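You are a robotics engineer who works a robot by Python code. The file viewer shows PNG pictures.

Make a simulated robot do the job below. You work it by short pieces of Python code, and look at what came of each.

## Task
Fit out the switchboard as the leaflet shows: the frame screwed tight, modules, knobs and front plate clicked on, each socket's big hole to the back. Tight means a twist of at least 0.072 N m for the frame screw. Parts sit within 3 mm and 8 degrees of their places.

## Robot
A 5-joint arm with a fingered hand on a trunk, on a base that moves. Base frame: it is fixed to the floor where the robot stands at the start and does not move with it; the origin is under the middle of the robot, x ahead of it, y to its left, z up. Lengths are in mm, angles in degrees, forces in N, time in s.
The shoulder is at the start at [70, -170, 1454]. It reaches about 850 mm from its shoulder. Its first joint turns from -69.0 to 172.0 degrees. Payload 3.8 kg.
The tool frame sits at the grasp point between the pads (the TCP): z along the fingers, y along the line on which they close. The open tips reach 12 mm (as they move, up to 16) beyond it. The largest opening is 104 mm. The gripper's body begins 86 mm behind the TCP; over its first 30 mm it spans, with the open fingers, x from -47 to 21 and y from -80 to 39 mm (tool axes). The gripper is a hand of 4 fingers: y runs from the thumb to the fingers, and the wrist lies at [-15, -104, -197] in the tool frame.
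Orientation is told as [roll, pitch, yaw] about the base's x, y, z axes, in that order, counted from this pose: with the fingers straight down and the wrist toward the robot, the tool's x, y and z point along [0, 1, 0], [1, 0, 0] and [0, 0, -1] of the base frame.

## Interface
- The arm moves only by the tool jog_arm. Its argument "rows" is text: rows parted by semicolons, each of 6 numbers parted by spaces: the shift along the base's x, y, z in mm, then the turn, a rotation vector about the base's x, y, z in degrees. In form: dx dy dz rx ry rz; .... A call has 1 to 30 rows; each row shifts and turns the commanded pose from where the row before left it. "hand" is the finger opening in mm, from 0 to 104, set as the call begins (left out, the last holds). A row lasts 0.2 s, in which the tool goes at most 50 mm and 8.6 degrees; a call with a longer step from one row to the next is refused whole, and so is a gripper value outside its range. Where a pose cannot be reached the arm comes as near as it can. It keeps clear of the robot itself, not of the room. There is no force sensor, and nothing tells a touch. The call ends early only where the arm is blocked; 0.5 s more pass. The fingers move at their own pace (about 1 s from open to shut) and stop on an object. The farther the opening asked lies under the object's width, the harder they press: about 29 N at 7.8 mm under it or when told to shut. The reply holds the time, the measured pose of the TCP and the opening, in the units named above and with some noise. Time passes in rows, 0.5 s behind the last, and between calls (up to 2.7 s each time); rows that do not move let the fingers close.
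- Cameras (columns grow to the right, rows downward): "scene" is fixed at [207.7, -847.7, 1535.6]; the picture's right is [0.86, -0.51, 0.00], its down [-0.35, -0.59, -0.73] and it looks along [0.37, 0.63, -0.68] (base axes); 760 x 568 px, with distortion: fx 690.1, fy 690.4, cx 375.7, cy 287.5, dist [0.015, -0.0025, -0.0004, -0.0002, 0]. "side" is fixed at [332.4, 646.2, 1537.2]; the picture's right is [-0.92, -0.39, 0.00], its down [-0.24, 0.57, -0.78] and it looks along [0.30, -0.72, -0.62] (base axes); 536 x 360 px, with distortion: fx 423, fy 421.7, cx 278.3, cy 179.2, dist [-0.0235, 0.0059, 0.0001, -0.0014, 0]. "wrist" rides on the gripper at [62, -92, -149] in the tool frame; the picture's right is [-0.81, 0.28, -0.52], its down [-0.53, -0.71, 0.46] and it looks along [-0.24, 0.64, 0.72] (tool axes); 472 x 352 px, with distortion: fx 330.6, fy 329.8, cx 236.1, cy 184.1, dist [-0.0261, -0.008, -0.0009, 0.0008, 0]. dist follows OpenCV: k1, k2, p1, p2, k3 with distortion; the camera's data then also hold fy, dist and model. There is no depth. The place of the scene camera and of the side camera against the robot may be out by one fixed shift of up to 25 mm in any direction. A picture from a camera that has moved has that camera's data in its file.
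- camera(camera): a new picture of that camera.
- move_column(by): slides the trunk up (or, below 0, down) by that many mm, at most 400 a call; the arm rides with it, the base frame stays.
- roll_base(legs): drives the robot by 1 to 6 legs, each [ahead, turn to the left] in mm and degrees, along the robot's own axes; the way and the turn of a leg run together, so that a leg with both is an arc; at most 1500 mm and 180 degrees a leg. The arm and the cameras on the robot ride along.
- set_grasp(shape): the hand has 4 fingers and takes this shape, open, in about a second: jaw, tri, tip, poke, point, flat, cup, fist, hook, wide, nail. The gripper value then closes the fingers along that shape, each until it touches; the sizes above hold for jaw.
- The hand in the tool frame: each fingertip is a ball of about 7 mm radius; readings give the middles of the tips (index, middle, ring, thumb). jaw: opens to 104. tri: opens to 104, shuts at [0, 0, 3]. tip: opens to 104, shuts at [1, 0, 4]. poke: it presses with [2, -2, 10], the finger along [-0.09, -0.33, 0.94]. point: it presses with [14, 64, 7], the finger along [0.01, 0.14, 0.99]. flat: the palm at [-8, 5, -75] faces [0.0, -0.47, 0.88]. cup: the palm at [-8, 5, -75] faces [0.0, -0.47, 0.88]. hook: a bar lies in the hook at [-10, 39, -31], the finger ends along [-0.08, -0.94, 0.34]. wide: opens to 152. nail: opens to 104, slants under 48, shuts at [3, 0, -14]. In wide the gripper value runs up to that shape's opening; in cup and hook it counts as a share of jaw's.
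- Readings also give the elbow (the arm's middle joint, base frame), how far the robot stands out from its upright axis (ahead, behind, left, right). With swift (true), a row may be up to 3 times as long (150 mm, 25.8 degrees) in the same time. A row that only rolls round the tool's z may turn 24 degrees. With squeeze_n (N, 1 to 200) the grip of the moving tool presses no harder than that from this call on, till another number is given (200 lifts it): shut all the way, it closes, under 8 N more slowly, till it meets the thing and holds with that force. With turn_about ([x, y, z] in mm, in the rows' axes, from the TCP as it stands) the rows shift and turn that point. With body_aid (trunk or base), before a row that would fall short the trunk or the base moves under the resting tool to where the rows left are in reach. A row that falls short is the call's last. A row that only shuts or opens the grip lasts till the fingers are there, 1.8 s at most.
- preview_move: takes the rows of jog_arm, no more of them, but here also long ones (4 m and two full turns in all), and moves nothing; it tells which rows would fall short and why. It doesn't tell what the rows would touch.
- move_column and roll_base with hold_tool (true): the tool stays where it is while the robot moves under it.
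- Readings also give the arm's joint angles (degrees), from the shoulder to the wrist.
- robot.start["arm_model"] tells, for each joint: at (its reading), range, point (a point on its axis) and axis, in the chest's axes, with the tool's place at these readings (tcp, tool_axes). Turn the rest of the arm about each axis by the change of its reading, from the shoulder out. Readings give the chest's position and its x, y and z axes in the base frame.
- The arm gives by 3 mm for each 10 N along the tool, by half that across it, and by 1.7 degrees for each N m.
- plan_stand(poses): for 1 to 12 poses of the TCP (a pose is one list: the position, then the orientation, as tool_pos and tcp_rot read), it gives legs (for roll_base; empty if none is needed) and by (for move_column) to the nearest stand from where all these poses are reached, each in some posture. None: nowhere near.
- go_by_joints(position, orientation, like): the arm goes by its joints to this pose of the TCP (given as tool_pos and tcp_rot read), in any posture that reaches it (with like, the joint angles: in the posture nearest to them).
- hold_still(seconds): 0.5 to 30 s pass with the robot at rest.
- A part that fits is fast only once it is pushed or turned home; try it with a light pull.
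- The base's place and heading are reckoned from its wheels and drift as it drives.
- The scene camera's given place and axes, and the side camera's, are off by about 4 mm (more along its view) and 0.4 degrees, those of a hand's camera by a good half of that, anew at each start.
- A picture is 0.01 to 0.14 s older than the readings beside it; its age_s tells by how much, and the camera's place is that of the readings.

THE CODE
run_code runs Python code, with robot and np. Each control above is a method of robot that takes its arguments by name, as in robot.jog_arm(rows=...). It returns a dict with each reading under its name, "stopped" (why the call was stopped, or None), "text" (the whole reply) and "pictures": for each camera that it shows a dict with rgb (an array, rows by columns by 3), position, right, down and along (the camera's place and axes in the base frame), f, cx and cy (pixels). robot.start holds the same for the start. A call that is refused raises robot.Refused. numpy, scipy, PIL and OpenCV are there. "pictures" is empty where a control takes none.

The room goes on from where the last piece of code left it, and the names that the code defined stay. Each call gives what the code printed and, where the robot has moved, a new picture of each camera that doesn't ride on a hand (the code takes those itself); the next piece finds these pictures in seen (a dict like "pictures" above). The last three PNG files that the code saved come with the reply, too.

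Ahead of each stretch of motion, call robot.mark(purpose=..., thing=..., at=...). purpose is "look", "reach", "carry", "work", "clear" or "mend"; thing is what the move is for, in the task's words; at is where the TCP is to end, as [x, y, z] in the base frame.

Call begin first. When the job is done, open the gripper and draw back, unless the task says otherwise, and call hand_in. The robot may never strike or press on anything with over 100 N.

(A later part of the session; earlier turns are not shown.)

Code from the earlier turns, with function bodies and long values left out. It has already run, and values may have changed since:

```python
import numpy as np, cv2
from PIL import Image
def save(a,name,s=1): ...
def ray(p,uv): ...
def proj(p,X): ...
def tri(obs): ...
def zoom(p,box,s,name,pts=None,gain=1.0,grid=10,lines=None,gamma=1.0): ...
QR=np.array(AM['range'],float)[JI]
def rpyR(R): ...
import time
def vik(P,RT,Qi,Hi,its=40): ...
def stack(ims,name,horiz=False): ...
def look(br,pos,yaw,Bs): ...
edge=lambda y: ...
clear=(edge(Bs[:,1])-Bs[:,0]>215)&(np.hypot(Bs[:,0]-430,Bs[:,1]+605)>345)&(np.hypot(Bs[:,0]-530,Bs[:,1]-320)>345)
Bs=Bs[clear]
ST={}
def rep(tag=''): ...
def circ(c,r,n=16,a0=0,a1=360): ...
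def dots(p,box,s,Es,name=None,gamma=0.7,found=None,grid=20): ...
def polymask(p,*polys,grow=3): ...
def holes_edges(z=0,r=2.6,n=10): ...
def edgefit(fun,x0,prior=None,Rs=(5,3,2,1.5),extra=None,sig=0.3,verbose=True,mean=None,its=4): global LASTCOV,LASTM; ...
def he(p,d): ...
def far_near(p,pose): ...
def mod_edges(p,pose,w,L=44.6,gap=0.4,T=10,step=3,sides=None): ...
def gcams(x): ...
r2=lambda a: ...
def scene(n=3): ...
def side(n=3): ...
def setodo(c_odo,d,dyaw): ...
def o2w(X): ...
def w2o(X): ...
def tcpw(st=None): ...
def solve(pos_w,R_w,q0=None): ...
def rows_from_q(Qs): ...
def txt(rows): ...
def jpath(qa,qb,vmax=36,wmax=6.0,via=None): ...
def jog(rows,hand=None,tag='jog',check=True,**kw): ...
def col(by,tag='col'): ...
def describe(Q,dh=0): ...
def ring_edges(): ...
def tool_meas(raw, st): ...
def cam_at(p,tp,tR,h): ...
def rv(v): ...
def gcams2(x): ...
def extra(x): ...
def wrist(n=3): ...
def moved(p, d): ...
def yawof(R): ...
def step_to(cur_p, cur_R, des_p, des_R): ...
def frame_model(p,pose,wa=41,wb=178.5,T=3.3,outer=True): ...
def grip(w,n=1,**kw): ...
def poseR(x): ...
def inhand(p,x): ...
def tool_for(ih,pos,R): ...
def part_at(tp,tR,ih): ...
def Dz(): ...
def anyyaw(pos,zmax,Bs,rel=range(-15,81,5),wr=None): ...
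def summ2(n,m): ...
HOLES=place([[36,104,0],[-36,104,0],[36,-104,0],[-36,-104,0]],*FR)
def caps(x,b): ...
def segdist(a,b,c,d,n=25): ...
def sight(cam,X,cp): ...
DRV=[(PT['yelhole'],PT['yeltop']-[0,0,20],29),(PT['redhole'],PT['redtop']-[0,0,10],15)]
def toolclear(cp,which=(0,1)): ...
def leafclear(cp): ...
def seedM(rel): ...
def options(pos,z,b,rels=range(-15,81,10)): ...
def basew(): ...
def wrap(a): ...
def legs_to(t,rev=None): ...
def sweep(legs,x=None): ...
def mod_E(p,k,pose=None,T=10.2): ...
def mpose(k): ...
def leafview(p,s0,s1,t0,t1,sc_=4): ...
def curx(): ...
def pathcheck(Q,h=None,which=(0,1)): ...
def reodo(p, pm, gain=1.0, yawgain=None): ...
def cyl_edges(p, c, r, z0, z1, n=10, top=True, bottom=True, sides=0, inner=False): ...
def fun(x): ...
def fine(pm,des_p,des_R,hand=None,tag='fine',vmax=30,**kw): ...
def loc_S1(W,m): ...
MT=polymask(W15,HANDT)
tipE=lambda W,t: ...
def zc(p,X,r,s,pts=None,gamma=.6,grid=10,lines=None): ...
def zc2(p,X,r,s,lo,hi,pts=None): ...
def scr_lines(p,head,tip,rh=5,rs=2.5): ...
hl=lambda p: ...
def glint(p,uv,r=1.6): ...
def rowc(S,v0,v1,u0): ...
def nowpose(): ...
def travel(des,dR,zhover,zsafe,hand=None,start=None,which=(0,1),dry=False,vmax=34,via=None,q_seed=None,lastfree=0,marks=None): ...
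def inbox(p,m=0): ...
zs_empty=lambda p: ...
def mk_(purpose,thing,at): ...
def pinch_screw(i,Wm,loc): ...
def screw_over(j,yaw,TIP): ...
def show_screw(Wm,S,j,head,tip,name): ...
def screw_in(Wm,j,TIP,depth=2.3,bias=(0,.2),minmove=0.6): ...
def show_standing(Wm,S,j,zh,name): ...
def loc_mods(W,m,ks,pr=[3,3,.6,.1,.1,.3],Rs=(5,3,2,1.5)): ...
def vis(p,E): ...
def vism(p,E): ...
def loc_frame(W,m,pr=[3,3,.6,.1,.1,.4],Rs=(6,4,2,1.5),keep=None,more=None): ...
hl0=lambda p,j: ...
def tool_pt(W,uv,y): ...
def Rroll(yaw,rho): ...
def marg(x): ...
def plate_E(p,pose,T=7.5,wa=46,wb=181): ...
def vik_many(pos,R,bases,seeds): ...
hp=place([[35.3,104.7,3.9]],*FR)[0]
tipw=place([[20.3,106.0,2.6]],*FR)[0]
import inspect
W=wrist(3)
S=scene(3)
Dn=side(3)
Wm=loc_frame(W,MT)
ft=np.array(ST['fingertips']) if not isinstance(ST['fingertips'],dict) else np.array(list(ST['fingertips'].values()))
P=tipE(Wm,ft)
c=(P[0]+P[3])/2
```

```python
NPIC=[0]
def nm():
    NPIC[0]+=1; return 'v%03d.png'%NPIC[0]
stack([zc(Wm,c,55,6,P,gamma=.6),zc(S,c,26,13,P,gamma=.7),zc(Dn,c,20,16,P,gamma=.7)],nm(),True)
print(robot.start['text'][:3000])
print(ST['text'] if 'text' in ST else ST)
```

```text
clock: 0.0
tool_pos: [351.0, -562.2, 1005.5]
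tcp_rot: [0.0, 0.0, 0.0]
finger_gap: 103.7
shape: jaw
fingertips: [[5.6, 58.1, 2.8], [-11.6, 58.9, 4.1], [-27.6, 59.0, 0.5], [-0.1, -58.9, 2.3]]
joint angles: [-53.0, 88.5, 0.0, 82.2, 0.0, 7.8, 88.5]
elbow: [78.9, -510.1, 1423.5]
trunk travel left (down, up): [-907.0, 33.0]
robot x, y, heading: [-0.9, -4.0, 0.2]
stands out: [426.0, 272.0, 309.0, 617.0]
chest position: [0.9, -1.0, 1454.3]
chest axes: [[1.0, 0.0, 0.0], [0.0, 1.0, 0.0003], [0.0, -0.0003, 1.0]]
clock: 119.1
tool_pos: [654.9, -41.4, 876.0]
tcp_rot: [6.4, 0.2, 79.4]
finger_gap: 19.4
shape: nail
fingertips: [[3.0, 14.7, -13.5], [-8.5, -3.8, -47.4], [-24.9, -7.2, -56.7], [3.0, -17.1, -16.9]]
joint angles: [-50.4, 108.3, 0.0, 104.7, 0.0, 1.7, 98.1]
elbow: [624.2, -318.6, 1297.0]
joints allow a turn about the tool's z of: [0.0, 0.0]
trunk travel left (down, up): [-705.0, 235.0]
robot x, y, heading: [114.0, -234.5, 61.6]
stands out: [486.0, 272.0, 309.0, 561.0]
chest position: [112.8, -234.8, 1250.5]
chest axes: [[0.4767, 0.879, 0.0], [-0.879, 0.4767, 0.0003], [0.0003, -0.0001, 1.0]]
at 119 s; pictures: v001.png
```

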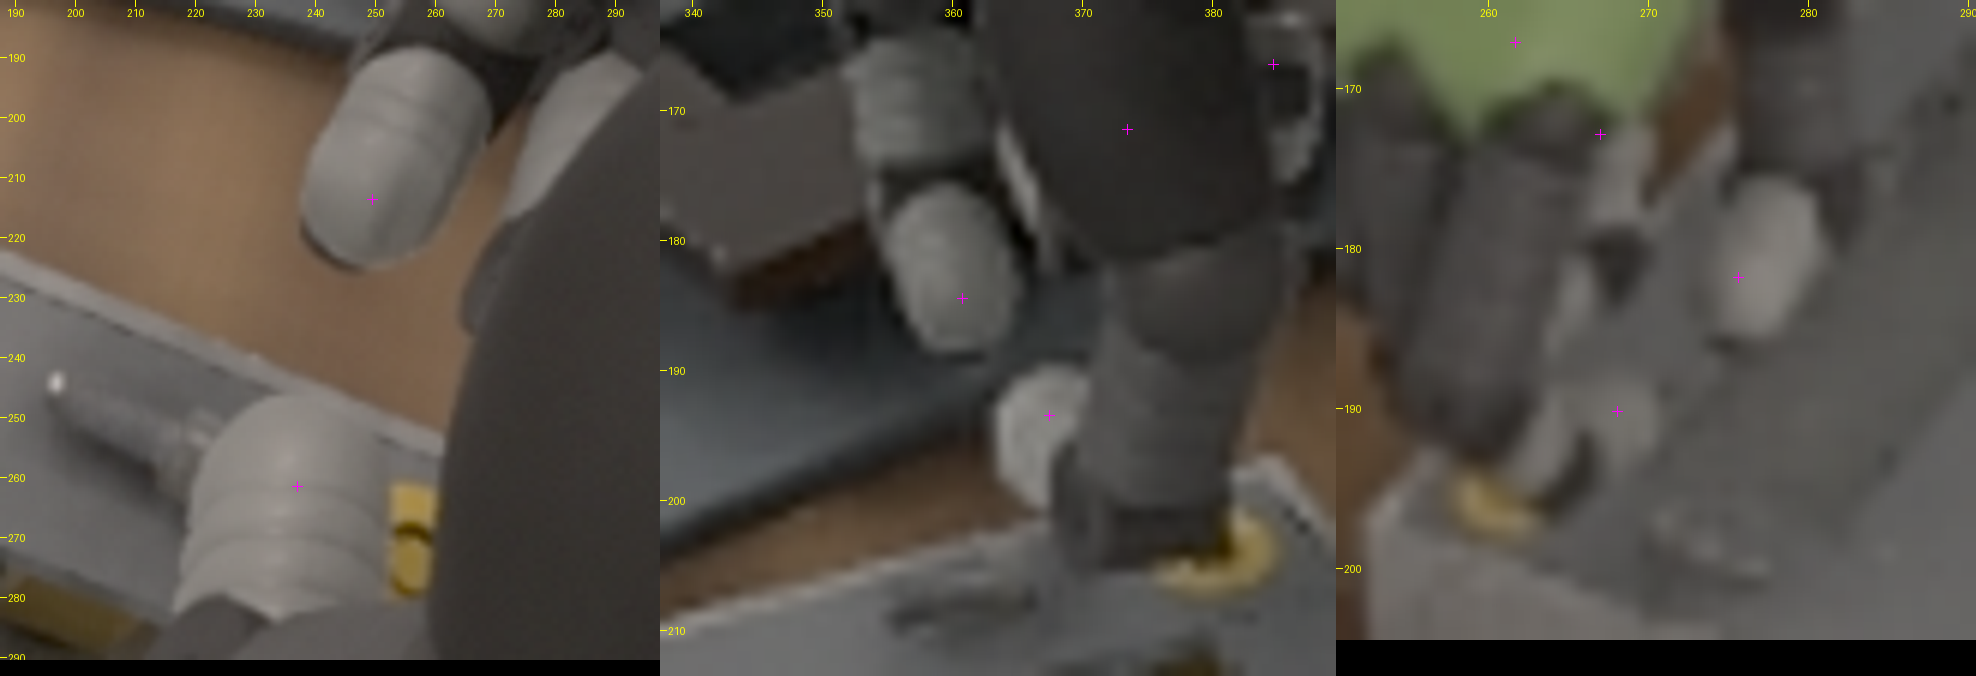

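```python
axs=(tipw-hp)*[1,1,0]; axs/=np.linalg.norm(axs)
pc=tipE(Wm,[[3,-0.6,-10]])[0]; tgt=hp+1.0*axs
print('pinch xy vs target',(pc-tgt)[:2],'along',(pc-tgt)@axs,'across',np.cross(axs,pc-tgt)[2])
print('index ball z',P[0][2],'thumb',P[3][2])
```

```text
pinch xy vs target [-0.1 -1.3] along -0.13438532430495928 across 1.3029410407413897
index ball z 890.2726657516837 thumb 893.7923362080537
at 119 s; pictures: none, as the robot has not moved
```

```python
des=Wm['tp']+np.r_[(tgt-pc)[:2],0]; des[2]=850.5
robot.mark(**mk_('mend','frame screw',des-[0,0,4]))
dh=fine(Wm,des,Wm['tR'],hand=16)
col(dh); rep('down'); print(ST['fingertips'],ST['trunk travel left (down, up)'])
W=wrist(4); S=scene(8); Dn=side(8); Wm=loc_frame(W,MT)
P=tipE(Wm,np.array(ST['fingertips'])); print(P[[0,3]])
stack([zc(Wm,hp,40,8,[hp,P[0],P[3]],gamma=.6),zc(S,hp,20,16,[hp,P[0],P[3]],gamma=.7),zc(Dn,hp,16,20,[hp,P[0],P[3]],gamma=.7)],nm(),True)
```

```text
rows [[0.11, 1.31, 1.18, -0.0, -0.0, -0.0]] dh -27.3
down t 120.9 tcp [654.8, -40.4, 851.5] [6.4, 0.2, 79.4] gap 16.1 q [-50.3 108.6 104.6   1.8  98.4] h 1225.0 base [ 113.8 -234.7   61.5] model err [-1.1 -0.2  0.1] [-0.01, 0.11, -0.0] 
[[3.1, 16.3, -14.1], [-9.2, -3.8, -46.8], [-25.2, -7.3, -55.8], [3.0, -16.1, -14.7]] [-677.0, 263.0]
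fit [(47, 38), (47, 47), (0, 0)]
[0.34, -0.06, -0.11, 0.04, 0.04, 0.12] tcp [658.1 -48.1 851.2] [ 6.5  0.2 79.1]
[[659.8 -31.8 865.5]
 [653.8 -63.6 866.2]]
at 121 s; pictures: scene, side, v002.png
```

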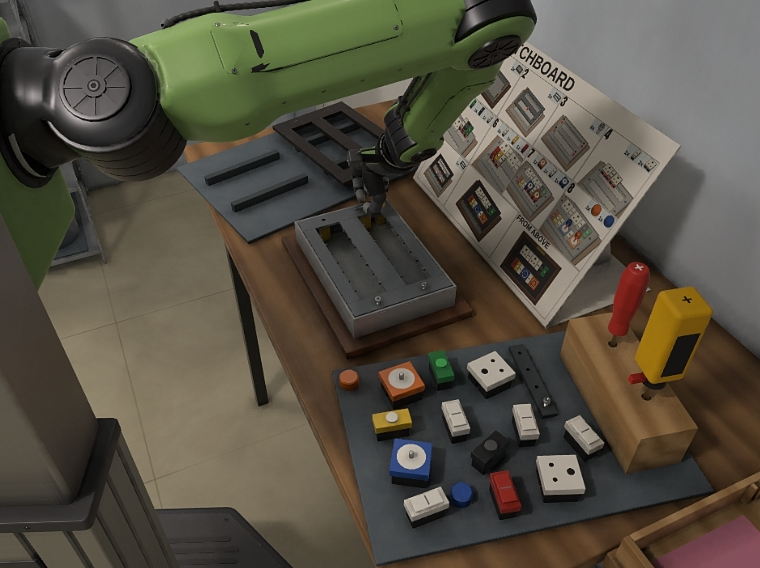

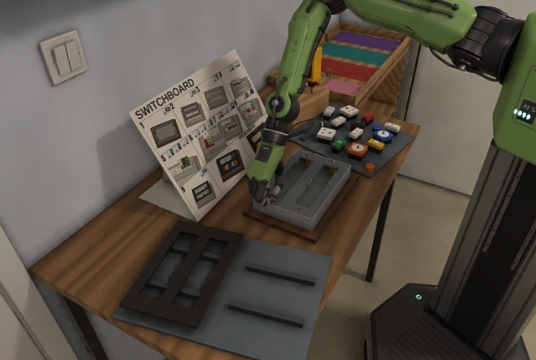

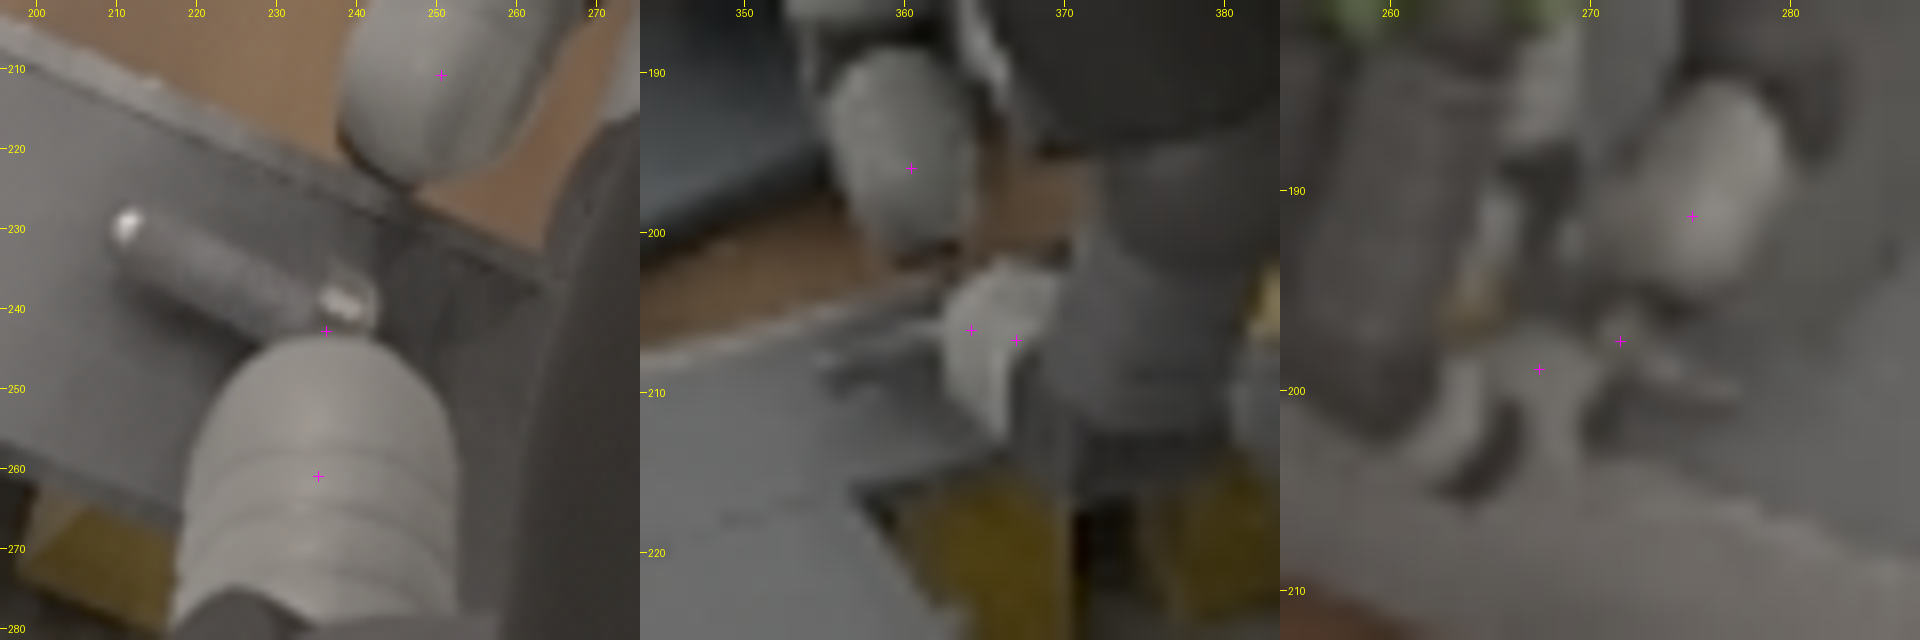

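```python
col(-5.0); rep('down'); print(ST['fingertips'],ST['trunk travel left (down, up)'])
W=wrist(4); S=scene(8); Dn=side(8); Wm=loc_frame(W,MT)
P=tipE(Wm,np.array(ST['fingertips'])); print(P[[0,3]])
stack([zc(Wm,hp,40,8,[hp,P[0],P[3]],gamma=.6),zc(S,hp,20,16,[hp,P[0],P[3]],gamma=.7),zc(Dn,hp,16,20,[hp,P[0],P[3]],gamma=.7)],nm(),True)
```

```text
down t 121.5 tcp [653.7, -40.2, 845.8] [6.3, 0.2, 79.5] gap 16.3 q [-50.3 108.7 104.7   1.7  98.5] h 1219.6 base [ 113.1 -234.5   61.5] model err [-1.2 -0.7 -0.7] [-0.03, 0.02, 0.11] 
[[3.1, 16.3, -14.1], [-9.2, -3.8, -46.8], [-25.2, -7.3, -55.8], [3.2, -14.6, -14.7]] [-672.0, 268.0]
fit [(47, 38), (47, 47), (0, 0)]
[0.77, -0.25, 1.05, 0.04, 0.12, 0.07] tcp [657.5 -48.  846.5] [ 6.4  0.2 79.1]
[[659.1 -31.6 860.8]
 [653.3 -62.  861.6]]
at 122 s; pictures: scene, side, v003.png
```

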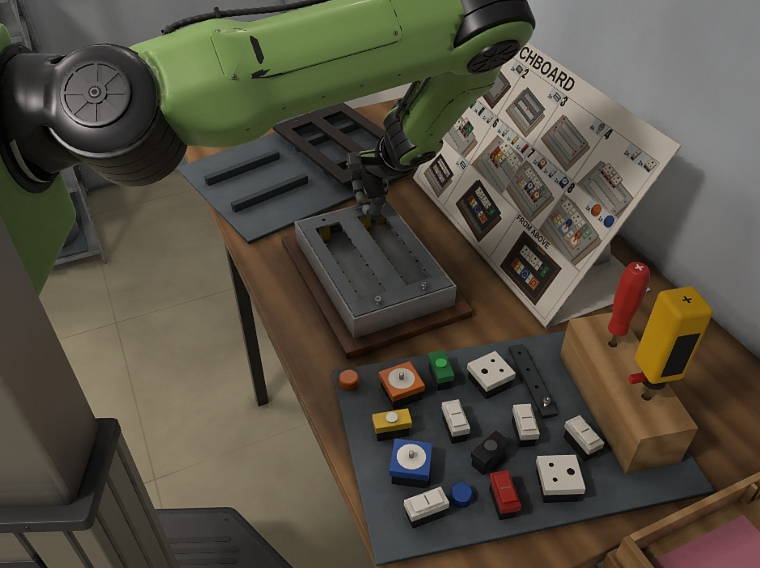

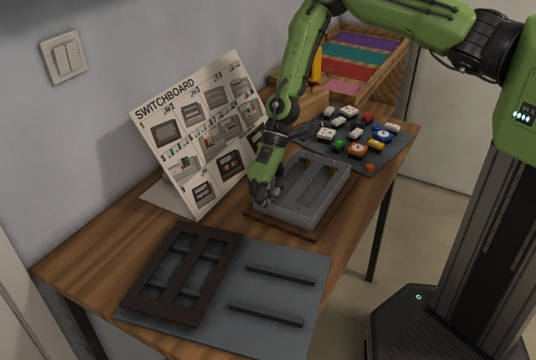

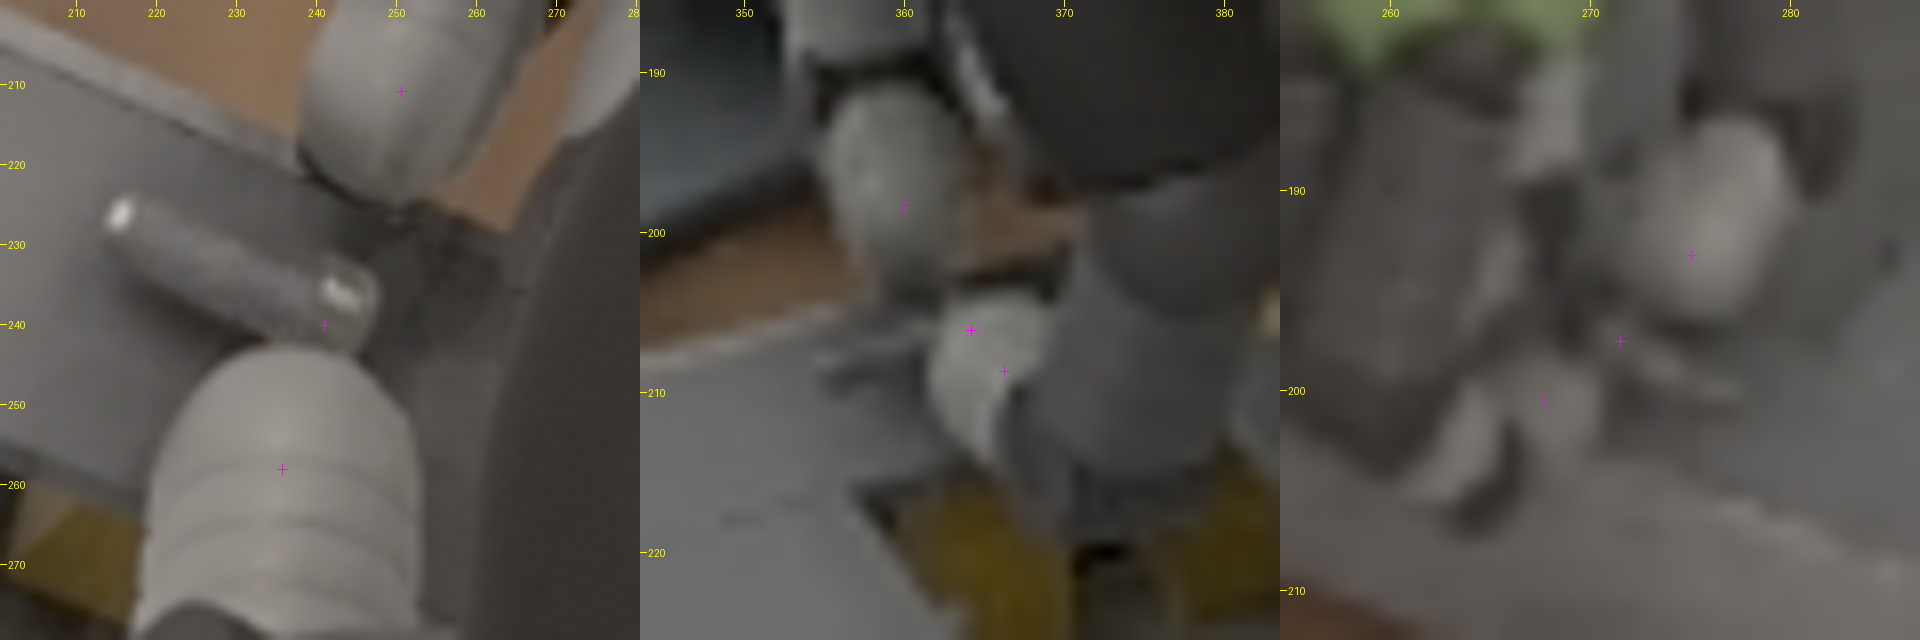

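```python
stack([zc(Wm,hp+5*axs,24,16,None,gamma=.5,grid=5),zc(Wm,hp+5*axs,24,16,[hp],lines=scr_lines(Wm,hp,tipw,4.8,2.5)+[proj(Wm,circ(HOLES[0],3,24)[:,:3])],gamma=.5,grid=5)],nm(),True)
print(Wm['tR'].T@(hp-Wm['tp']),Wm['tR'].T@(tipw-Wm['tp']))
```

```text
[  1.6  -1.1 -10.4] [16.4 -1.  -7.4]
at 122 s; pictures: v004.png
```

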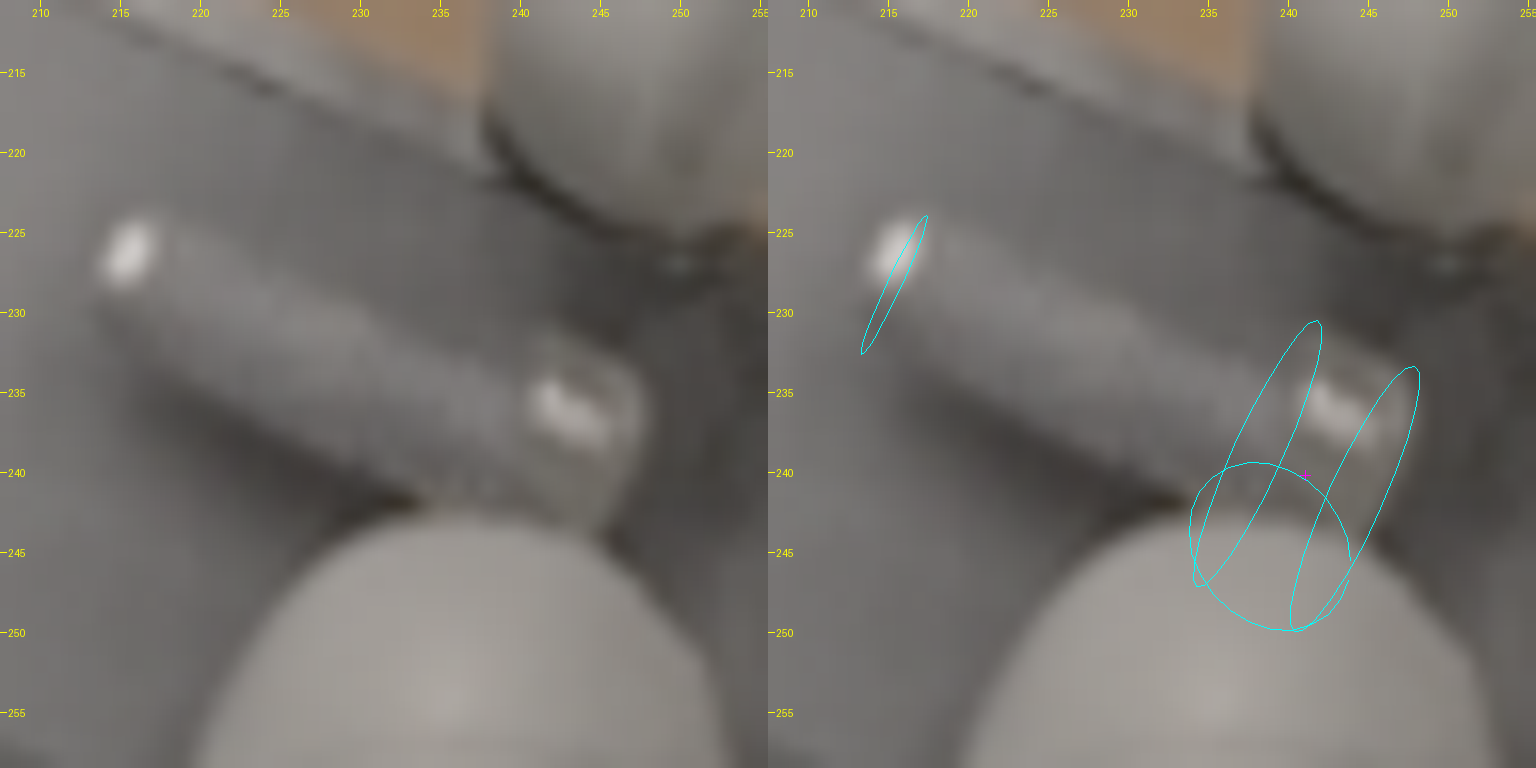

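```python
col(-1.2); rep('down'); print(ST['fingertips'],ST['trunk travel left (down, up)'])
grip(0,squeeze_n=5)
W=wrist(4); S=scene(8); Dn=side(8); Wm=loc_frame(W,MT)
P=tipE(Wm,np.array(ST['fingertips'])); print(P[[0,3]])
stack([zc(Wm,hp+4*axs,28,13,None,gamma=.5,grid=5),zc(S,hp,20,16,None,gamma=.7),zc(Dn,hp,16,20,None,gamma=.7)],nm(),True)
```

```text
down t 122.2 tcp [656.1, -39.4, 845.6] [6.3, 0.2, 79.5] gap 16.4 q [-50.3 108.9 104.7   1.8  98.8] h 1218.0 base [ 111.4 -236.1   61.5] model err [ 3.1  1.  -0.1] [0.01, -0.1, 0.14] 
[[3.2, 14.8, -13.9], [-9.2, -3.8, -46.8], [-25.2, -7.3, -55.8], [2.2, -16.4, -16.2]] [-671.0, 269.0]
grip 0 gap 8.9 tips [[2.9, 6.3, -14.1], [-9.2, -3.8, -46.8], [-25.2, -7.3, -55.8], [1.4, -14.8, -16.1]] t 122.9
fit [(46, 37), (45, 45), (0, 0)]
[0.29, 0.36, 0.73, 0.04, 0.07, 0.09] tcp [657.8 -46.4 846.3] [ 6.4  0.2 79.1]
[[657.7 -40.  860.6]
 [655.4 -61.  862.5]]
at 123 s; pictures: scene, side
```

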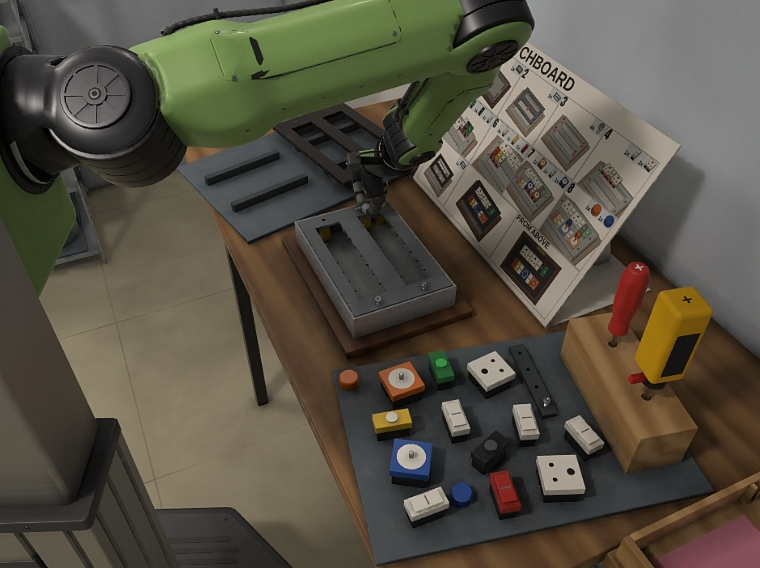

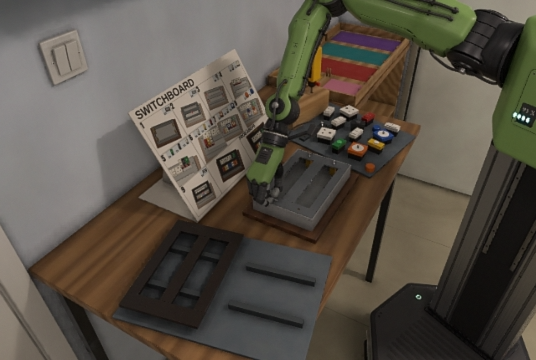

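```python
W=wrist(4); Wm=loc_frame(W,MT)
stack([zc(Wm,hp+4*axs,28,13,None,gamma=.5,grid=5),zc(S,hp,20,16,None,gamma=.7),zc(Dn,hp,16,20,None,gamma=.7)],nm(),True)
time.sleep(1)
```

```text
fit [(46, 37), (45, 45), (0, 0)]
[0.29, 0.35, 0.75, 0.04, 0.06, 0.09] tcp [657.8 -46.4 846.3] [ 6.4  0.2 79.1]
at 123 s; pictures: none, as the robot has not moved
```

```python
_stack0=stack
def stack(ims,name,horiz=False):
    _stack0(ims,name,horiz); im=Image.open(name); k=1990/max(im.size)
    if k<1: im.resize((int(im.width*k),int(im.height*k)),Image.LANCZOS).save(name)
stack([zc(Wm,hp+4*axs,28,13,None,gamma=.5,grid=5),zc(S,hp,20,15,None,gamma=.7),zc(Dn,hp,16,19,None,gamma=.7)],nm(),True)
```

```text
at 123 s; pictures: v007.png
```

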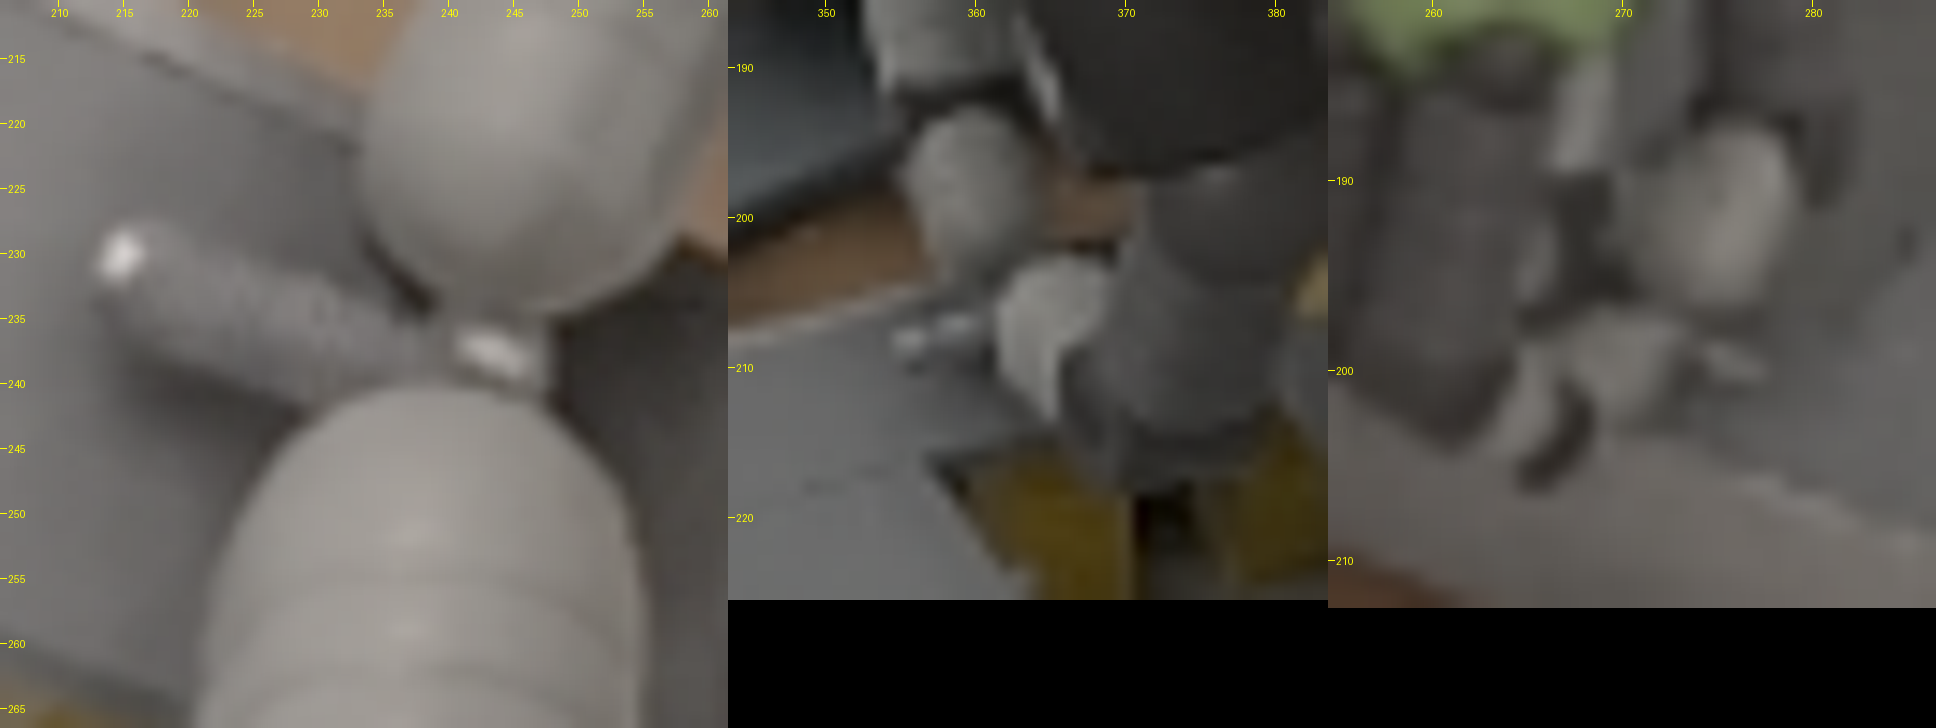

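```python
col(10); rep('up'); print(ST['fingertips'],ST['trunk travel left (down, up)'])
W=wrist(5); S=scene(8); Dn=side(8); Wm=loc_frame(W,MT)
P=tipE(Wm,np.array(ST['fingertips'])); print(P[[0,3]]); c=(P[0]+P[3])/2-[0,0,4]
stack([zc(Wm,c+4*axs,28,13,None,gamma=.5,grid=5),zc(S,c,20,15,None,gamma=.7),zc(Dn,c,16,19,None,gamma=.7)],nm(),True)
```

```text
up t 123.8 tcp [654.8, -41.0, 853.5] [6.4, 0.2, 79.4] gap 2.3 q [-50.4 108.5 104.8   1.7  98.3] h 1228.3 base [ 112.9 -235.1   61.5] model err [1.6 0.4 0.1] [0.04, -0.05, -0.06] 
[[3.6, 6.6, -13.0], [-8.6, -4.8, -53.3], [-24.6, -5.8, -60.7], [1.9, -12.8, -15.2]] [-681.0, 259.0]
fit [(48, 38), (47, 46), (0, 0)]
[0.07, -0.25, 0.77, 0.04, 0.08, 0.13] tcp [657.6 -48.9 854. ] [ 6.5  0.2 79.1]
[[656.8 -42.  867.3]
 [655.  -61.4 869.3]]
at 124 s; pictures: scene, side, v008.png
```

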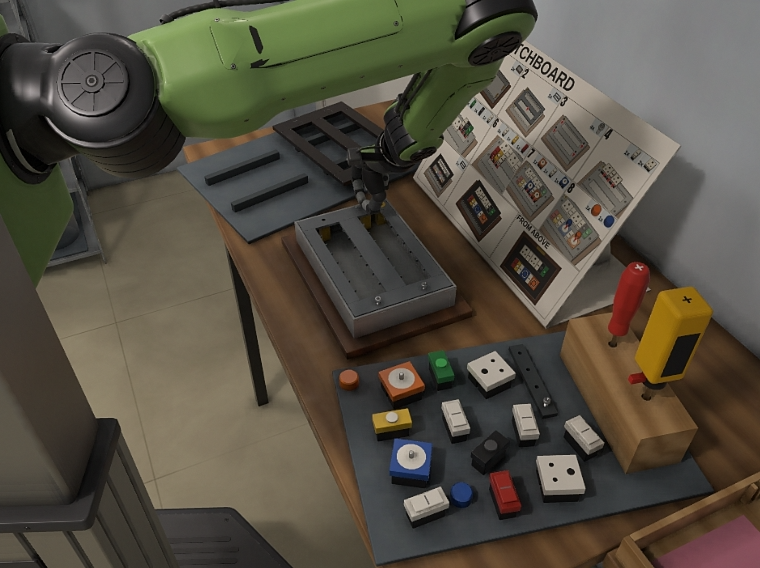

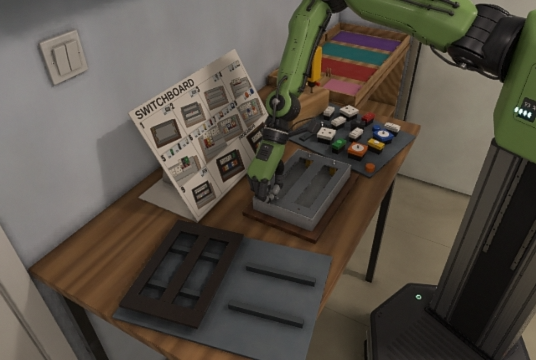

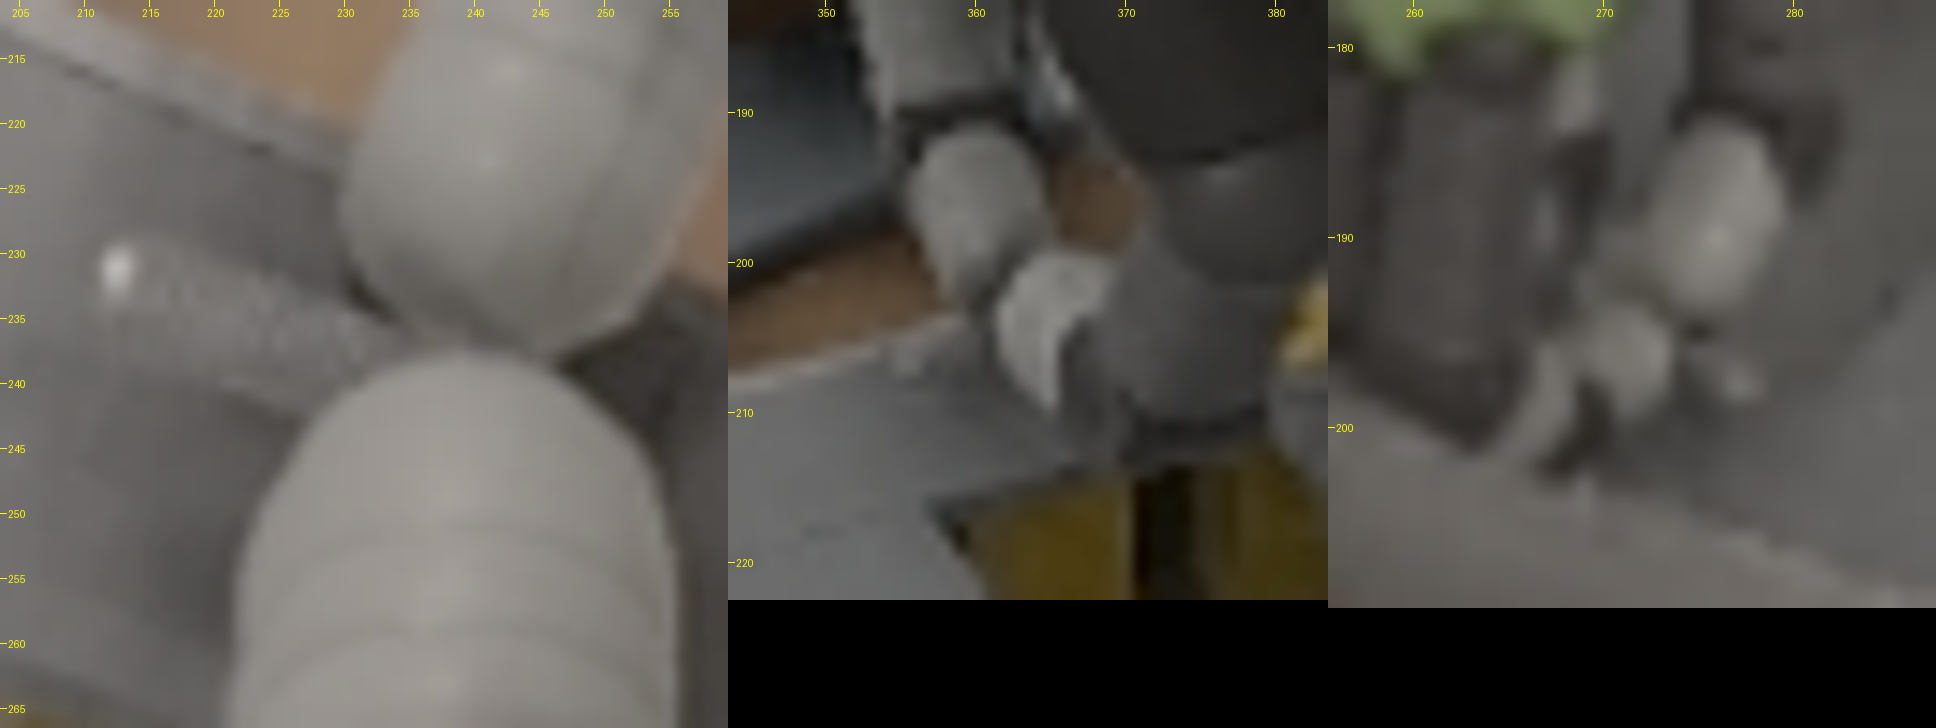

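```python
W=wrist(12); S=scene(16); Dn=side(16); Wm=loc_frame(W,MT)
stack([zc2(Wm,c+7*axs,22,16,35,110),zc2(S,c+7*axs,12,27,50,150),zc2(Dn,c+7*axs,10,32,30,130)],nm(),True)
```

```text
fit [(48, 38), (47, 46), (0, 0)]
[0.07, -0.25, 0.75, 0.04, 0.08, 0.13] tcp [657.6 -48.9 854. ] [ 6.5  0.2 79.1]
at 124 s; pictures: v009.png
```

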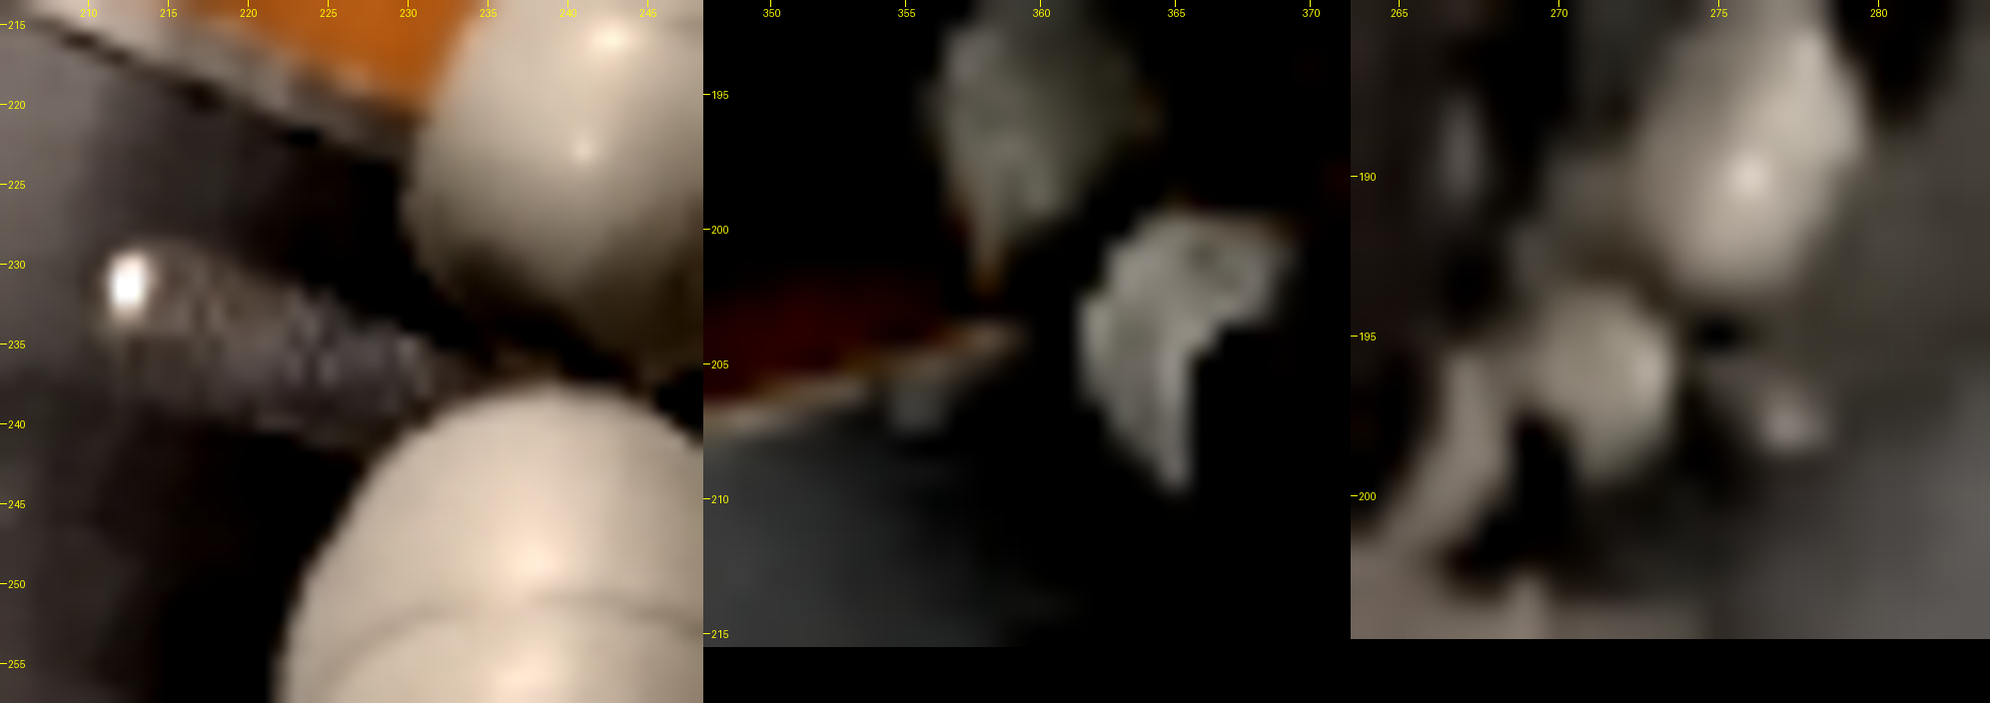

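```python
X,e=tri([(Wm,np.array([212.8,233.2])),(S,np.array([355.2,206.5])),(Dn,np.array([277.4,197.8]))]); print(X,e,Wm['tR'].T@(X-Wm['tp']))
X,e=tri([(Wm,np.array([212.8,233.2])),(Dn,np.array([277.4,197.8]))]); print(X,e,Wm['tR'].T@(X-Wm['tp']))
X,e=tri([(Wm,np.array([212.8,233.2])),(S,np.array([355.2,206.5]))]); print(X,e,Wm['tR'].T@(X-Wm['tp']))
print('old tip proj',proj(S,tipw),proj(Dn,tipw),proj(Wm,tipw))
for k in range(3):
    r=robot.camera(camera='wrist'); print({kk:r[kk] for kk in r if kk in('fingertips','finger_gap')})
stack([zc2(Wm,c+7*axs,22,15,25,90),zc2(S,c+7*axs,12,27,25,100),zc2(Dn,c+7*axs,10,32,30,110)],nm(),True)
```

```text
[641.3 -48.7 861.8] [array([-0.5, -1.4]), array([0.5, 0.1]), array([ 0.1, -0. ])] [16.8 -2.9 -6. ]
[641.8 -49.2 861.3] [array([-0.1, -0. ]), array([-0., -0.])] [16.2 -3.3 -5.5]
[640.6 -49.8 863.1] [array([-1.1, -0.9]), array([ 0.5, -0. ])] [17.4 -4.2 -7.2]
old tip proj [[355.4 208.7]] [[276.7 200.3]] [[210.4 232.4]]
{}
{}
{}
at 124 s; pictures: v010.png
```

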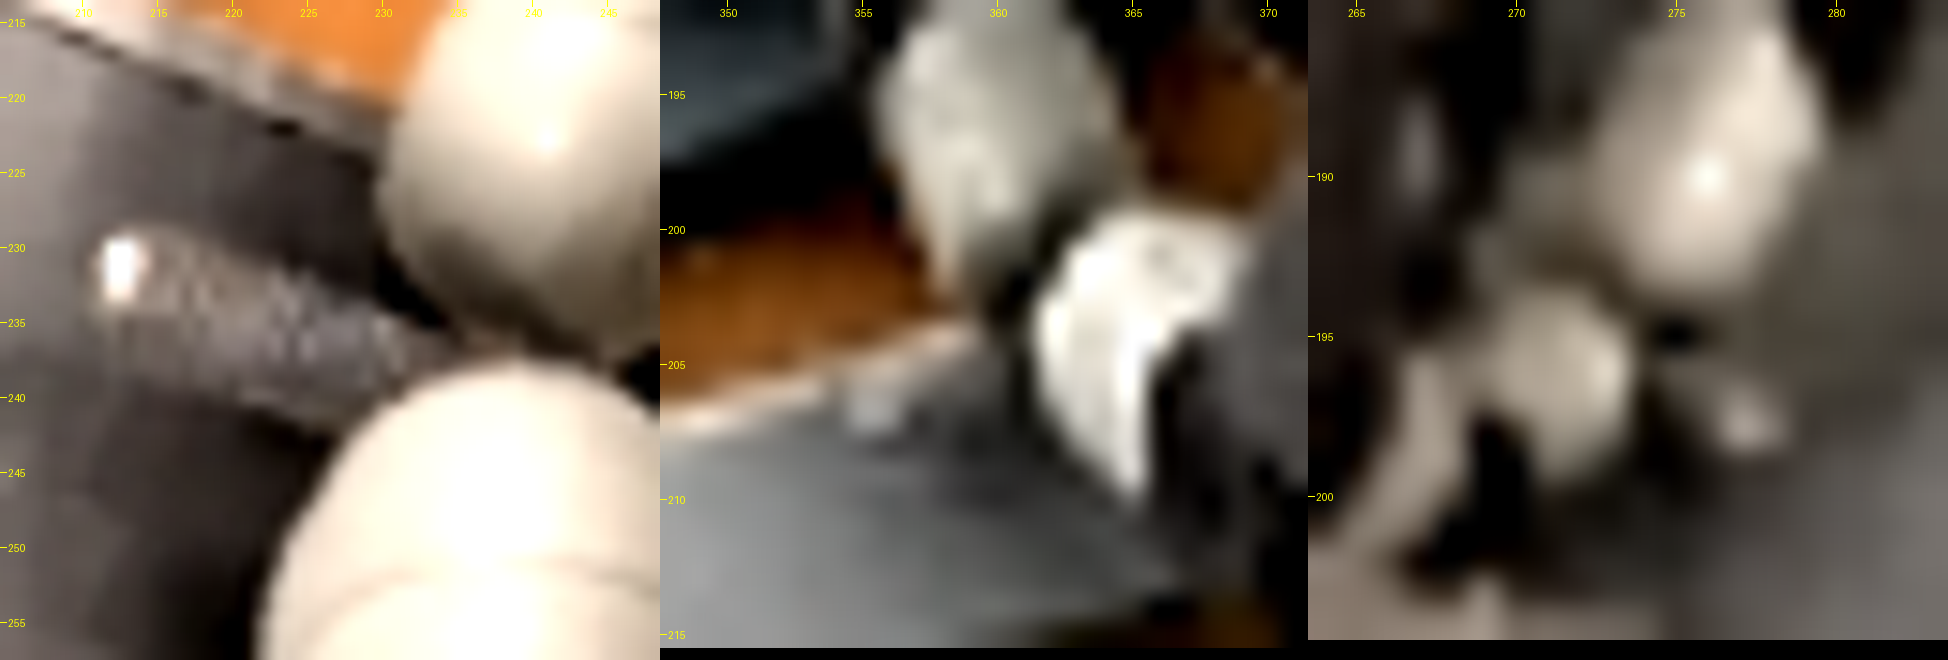

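```python
def plane(p,uv1,uv2):
    n=np.cross(ray(p,np.array(uv1,float))[0],ray(p,np.array(uv2,float))[0]); return n/np.linalg.norm(n)
nW=plane(Wm,[212.8,233.4],[230,238.2])
for sl in (.4,.5,.6,.7,.8):
    nD=plane(Dn,[277.4,197.8],[274.4,197.8-3*sl]); a=np.cross(nW,nD); a/=np.linalg.norm(a); a=Wm['tR'].T@a; a*=np.sign(a[0])
    print(sl,np.round(a,2),'head',np.array([16.4,-3.2,-5.7])-15.2*a)
g=np.asarray(Dn['rgb']).mean(2); np.set_printoptions(linewidth=200); print(np.round(g[192:202,271:282]).astype(int))
g=np.asarray(S['rgb']).mean(2); print(np.round(g[201:212,352:364]).astype(int))
g=np.asarray(Wm['rgb']).mean(2); print(np.round(g[226:245,208:240]).astype(int))
```

```text
0.4 [ 1.  -0.2  0.2] head [ 1.8 -0.8 -9.2]
0.5 [ 0.9 -0.1  0.3] head [  2.   -1.4 -10.3]
0.6 [ 0.9 -0.1  0.4] head [  2.3  -2.  -11.3]
0.7 [ 0.9 -0.   0.4] head [  2.7  -2.6 -12.2]
0.8 [ 0.9 -0.   0.5] head [  3.   -3.1 -13. ]
[[51 52 63 80 91 91 86 66 54 56 56]
 [49 47 49 68 77 78 72 56 53 55 54]
 [70 68 48 48 52 55 55 51 52 53 52]
 [78 85 76 42 26 42 52 50 50 51 51]
 [81 87 94 48 54 57 56 52 52 51 50]
 [81 84 83 36 46 57 70 60 50 48 48]
 [72 74 63 33 34 50 78 67 49 50 51]
 [60 57 41 31 31 38 48 48 51 55 56]
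 [40 37 35 37 33 38 46 49 53 57 58]
 [35 37 36 39 40 43 48 51 54 57 59]]
[[ 36  34  35  34  32  32  71  53  45  40  31  92]
 [ 42  41  42  40  40  38  58  45  35  23  57 100]
 [ 46  46  45  45  43  39  45  47  27  35  96  95]
 [ 48  51  47  45  54  67  78  64  38  44  98  89]
 [ 50  60  63  71  77  70  64  53  46  33  87  89]
 [ 79  78  62  73  71  59  50  49  42  30  74  87]
 [ 65  57  55  72  67  42  44  38  36  30  50  82]
 [ 61  58  56  53  46  44  42  34  35  33  32  62]
 [ 63  60  59  57  56  53  45  40  38  36  36  38]
 [ 65  62  59  55  52  51  45  40  37  39  41  41]
 [ 66  64  62  59  54  52  51  48  45  43  42  44]]
[[ 61  58  55  52  50  48  47  46  46  45  46  43  42  40  39  37  37  37  36  35  32  34  53  58  59  63  66  68  72  73  74  75]
 [ 60  57  55  53  51  49  46  46  46  45  44  41  40  38  37  36  36  36  36  34  32  34  50  55  55  59  62  65  67  69  71  71]
 [ 60  57  54  52  51  50  49  47  46  45  44  41  39  37  36  35  34  35  35  33  33  34  44  52  53  55  58  60  62  65  66  67]
 [ 59  56  53  51  56  63  59  56  54  50  46  43  39  37  36  34  33  34  35  34  33  33  36  49  49  49  49  50  56  59  62  63]
 [ 56  54  51  55  91 102  72  57  57  57  51  49  42  39  36  33  31  32  33  32  32  31  30  45  47  44  42  44  48  51  56  59]
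 [ 55  53  50  65 129 130  79  57  56  60  53  55  50  46  42  40  31  32  31  30  30  30  25  31  44  41  39  40  42  45  50  54]
 [ 55  54  51  61 114 111  68  57  59  57  58  55  55  53  51  54  43  44  34  30  29  29  20  17  36  40  37  37  38  40  43  47]
 [ 55  54  54  61  85  83  62  60  62  54  62  54  56  56  55  59  56  50  44  37  34  32  21  10  20  33  36  35  35  36  36  37]
 [ 54  54  54  60  66  64  60  60  61  55  61  59  58  60  59  56  61  50  49  44  47  46  35  19  12  18  31  34  33  33  32  33]
 [ 54  52  49  53  56  50  52  52  52  55  53  59  59  61  59  53  55  49  54  55  55  53  60  47  33  21  25  35  38  35  32  32]
 [ 52  50  48  48  52  47  51  50  50  54  53  58  58  58  57  58  50  58  54  55  56  52  58  52  47  43  37  34  43  44  40  39]
 [ 48  48  47  47  49  48  50  49  50  49  52  54  56  55  52  56  48  57  52  51  51  49  52  54  47  46  42  40  42  45  48  48]
 [ 45  45  45  45  48  47  48  49  49  47  50  50  50  50  48  47  45  47  46  47  46  49  47  53  47  48  46  53  58  63  67  71]
 [ 45  44  43  43  45  43  42  44  45  44  47  47  43  47  46  43  43  41  44  45  46  49  44  42  52  63  70  79  83  86  86  86]
 [ 45  44  43  44  44  42  39  40  40  39  38  40  41  48  49  47  43  44  43  42  42  42  48  51  73  84  88  91  92  92  92  90]
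 [ 45  44  45  45  43  40  38  39  37  36  34  35  34  33  32  38  43  45  44  43  41  46  68  83  87  90  92  92  93  93  94  93]
 [ 45  45  45  45  41  40  40  39  38  36  35  35  33  29  27  27  29  36  36  40  49  67  84  89  90  91  93  93  94  94  95  94]
 [ 44  44  45  43  40  39  39  39  38  35  35  34  33  30  28  26  25  26  25  38  66  83  87  90  91  92  94  95  95  96  96  95]
 [ 45  45  44  41  40  40  39  38  37  35  35  34  33  32  30  29  28  26  29  54  79  87  88  90  92  93  94  95  96  98  97  96]]
at 124 s; pictures: none, as the robot has not moved
```

```python
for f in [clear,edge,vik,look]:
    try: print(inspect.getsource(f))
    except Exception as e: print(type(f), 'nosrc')
print(np.array(Bs).shape, np.array(Bs).min(0),np.array(Bs).max(0)); print(QR); print(DRV); print(basew())
```

```text
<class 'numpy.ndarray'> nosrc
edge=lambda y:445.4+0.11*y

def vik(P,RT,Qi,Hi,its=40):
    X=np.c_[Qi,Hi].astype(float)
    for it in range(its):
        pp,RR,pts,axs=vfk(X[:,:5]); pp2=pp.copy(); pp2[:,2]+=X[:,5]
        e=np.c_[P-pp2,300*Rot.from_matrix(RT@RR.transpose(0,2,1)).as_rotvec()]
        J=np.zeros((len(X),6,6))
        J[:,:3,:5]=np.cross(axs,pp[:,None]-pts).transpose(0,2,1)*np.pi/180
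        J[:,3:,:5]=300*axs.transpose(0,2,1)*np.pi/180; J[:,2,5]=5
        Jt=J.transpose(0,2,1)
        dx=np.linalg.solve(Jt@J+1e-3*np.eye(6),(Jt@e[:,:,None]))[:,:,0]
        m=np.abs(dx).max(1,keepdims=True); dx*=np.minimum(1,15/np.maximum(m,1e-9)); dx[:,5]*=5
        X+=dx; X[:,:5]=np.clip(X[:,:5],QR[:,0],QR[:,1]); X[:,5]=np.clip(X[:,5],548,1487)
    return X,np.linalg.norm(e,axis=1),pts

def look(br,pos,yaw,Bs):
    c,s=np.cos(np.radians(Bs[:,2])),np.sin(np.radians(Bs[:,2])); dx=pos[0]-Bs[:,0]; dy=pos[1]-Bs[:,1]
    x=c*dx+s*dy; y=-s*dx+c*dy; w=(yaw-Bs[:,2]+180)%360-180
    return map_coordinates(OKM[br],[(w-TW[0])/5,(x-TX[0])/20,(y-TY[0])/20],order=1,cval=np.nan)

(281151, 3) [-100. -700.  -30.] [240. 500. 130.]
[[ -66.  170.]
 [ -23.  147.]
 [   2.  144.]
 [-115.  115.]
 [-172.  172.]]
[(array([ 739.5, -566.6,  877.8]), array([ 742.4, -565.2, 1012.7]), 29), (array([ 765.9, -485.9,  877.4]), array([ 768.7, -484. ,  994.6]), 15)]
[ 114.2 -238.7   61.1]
at 124 s; pictures: none, as the robot has not moved
```

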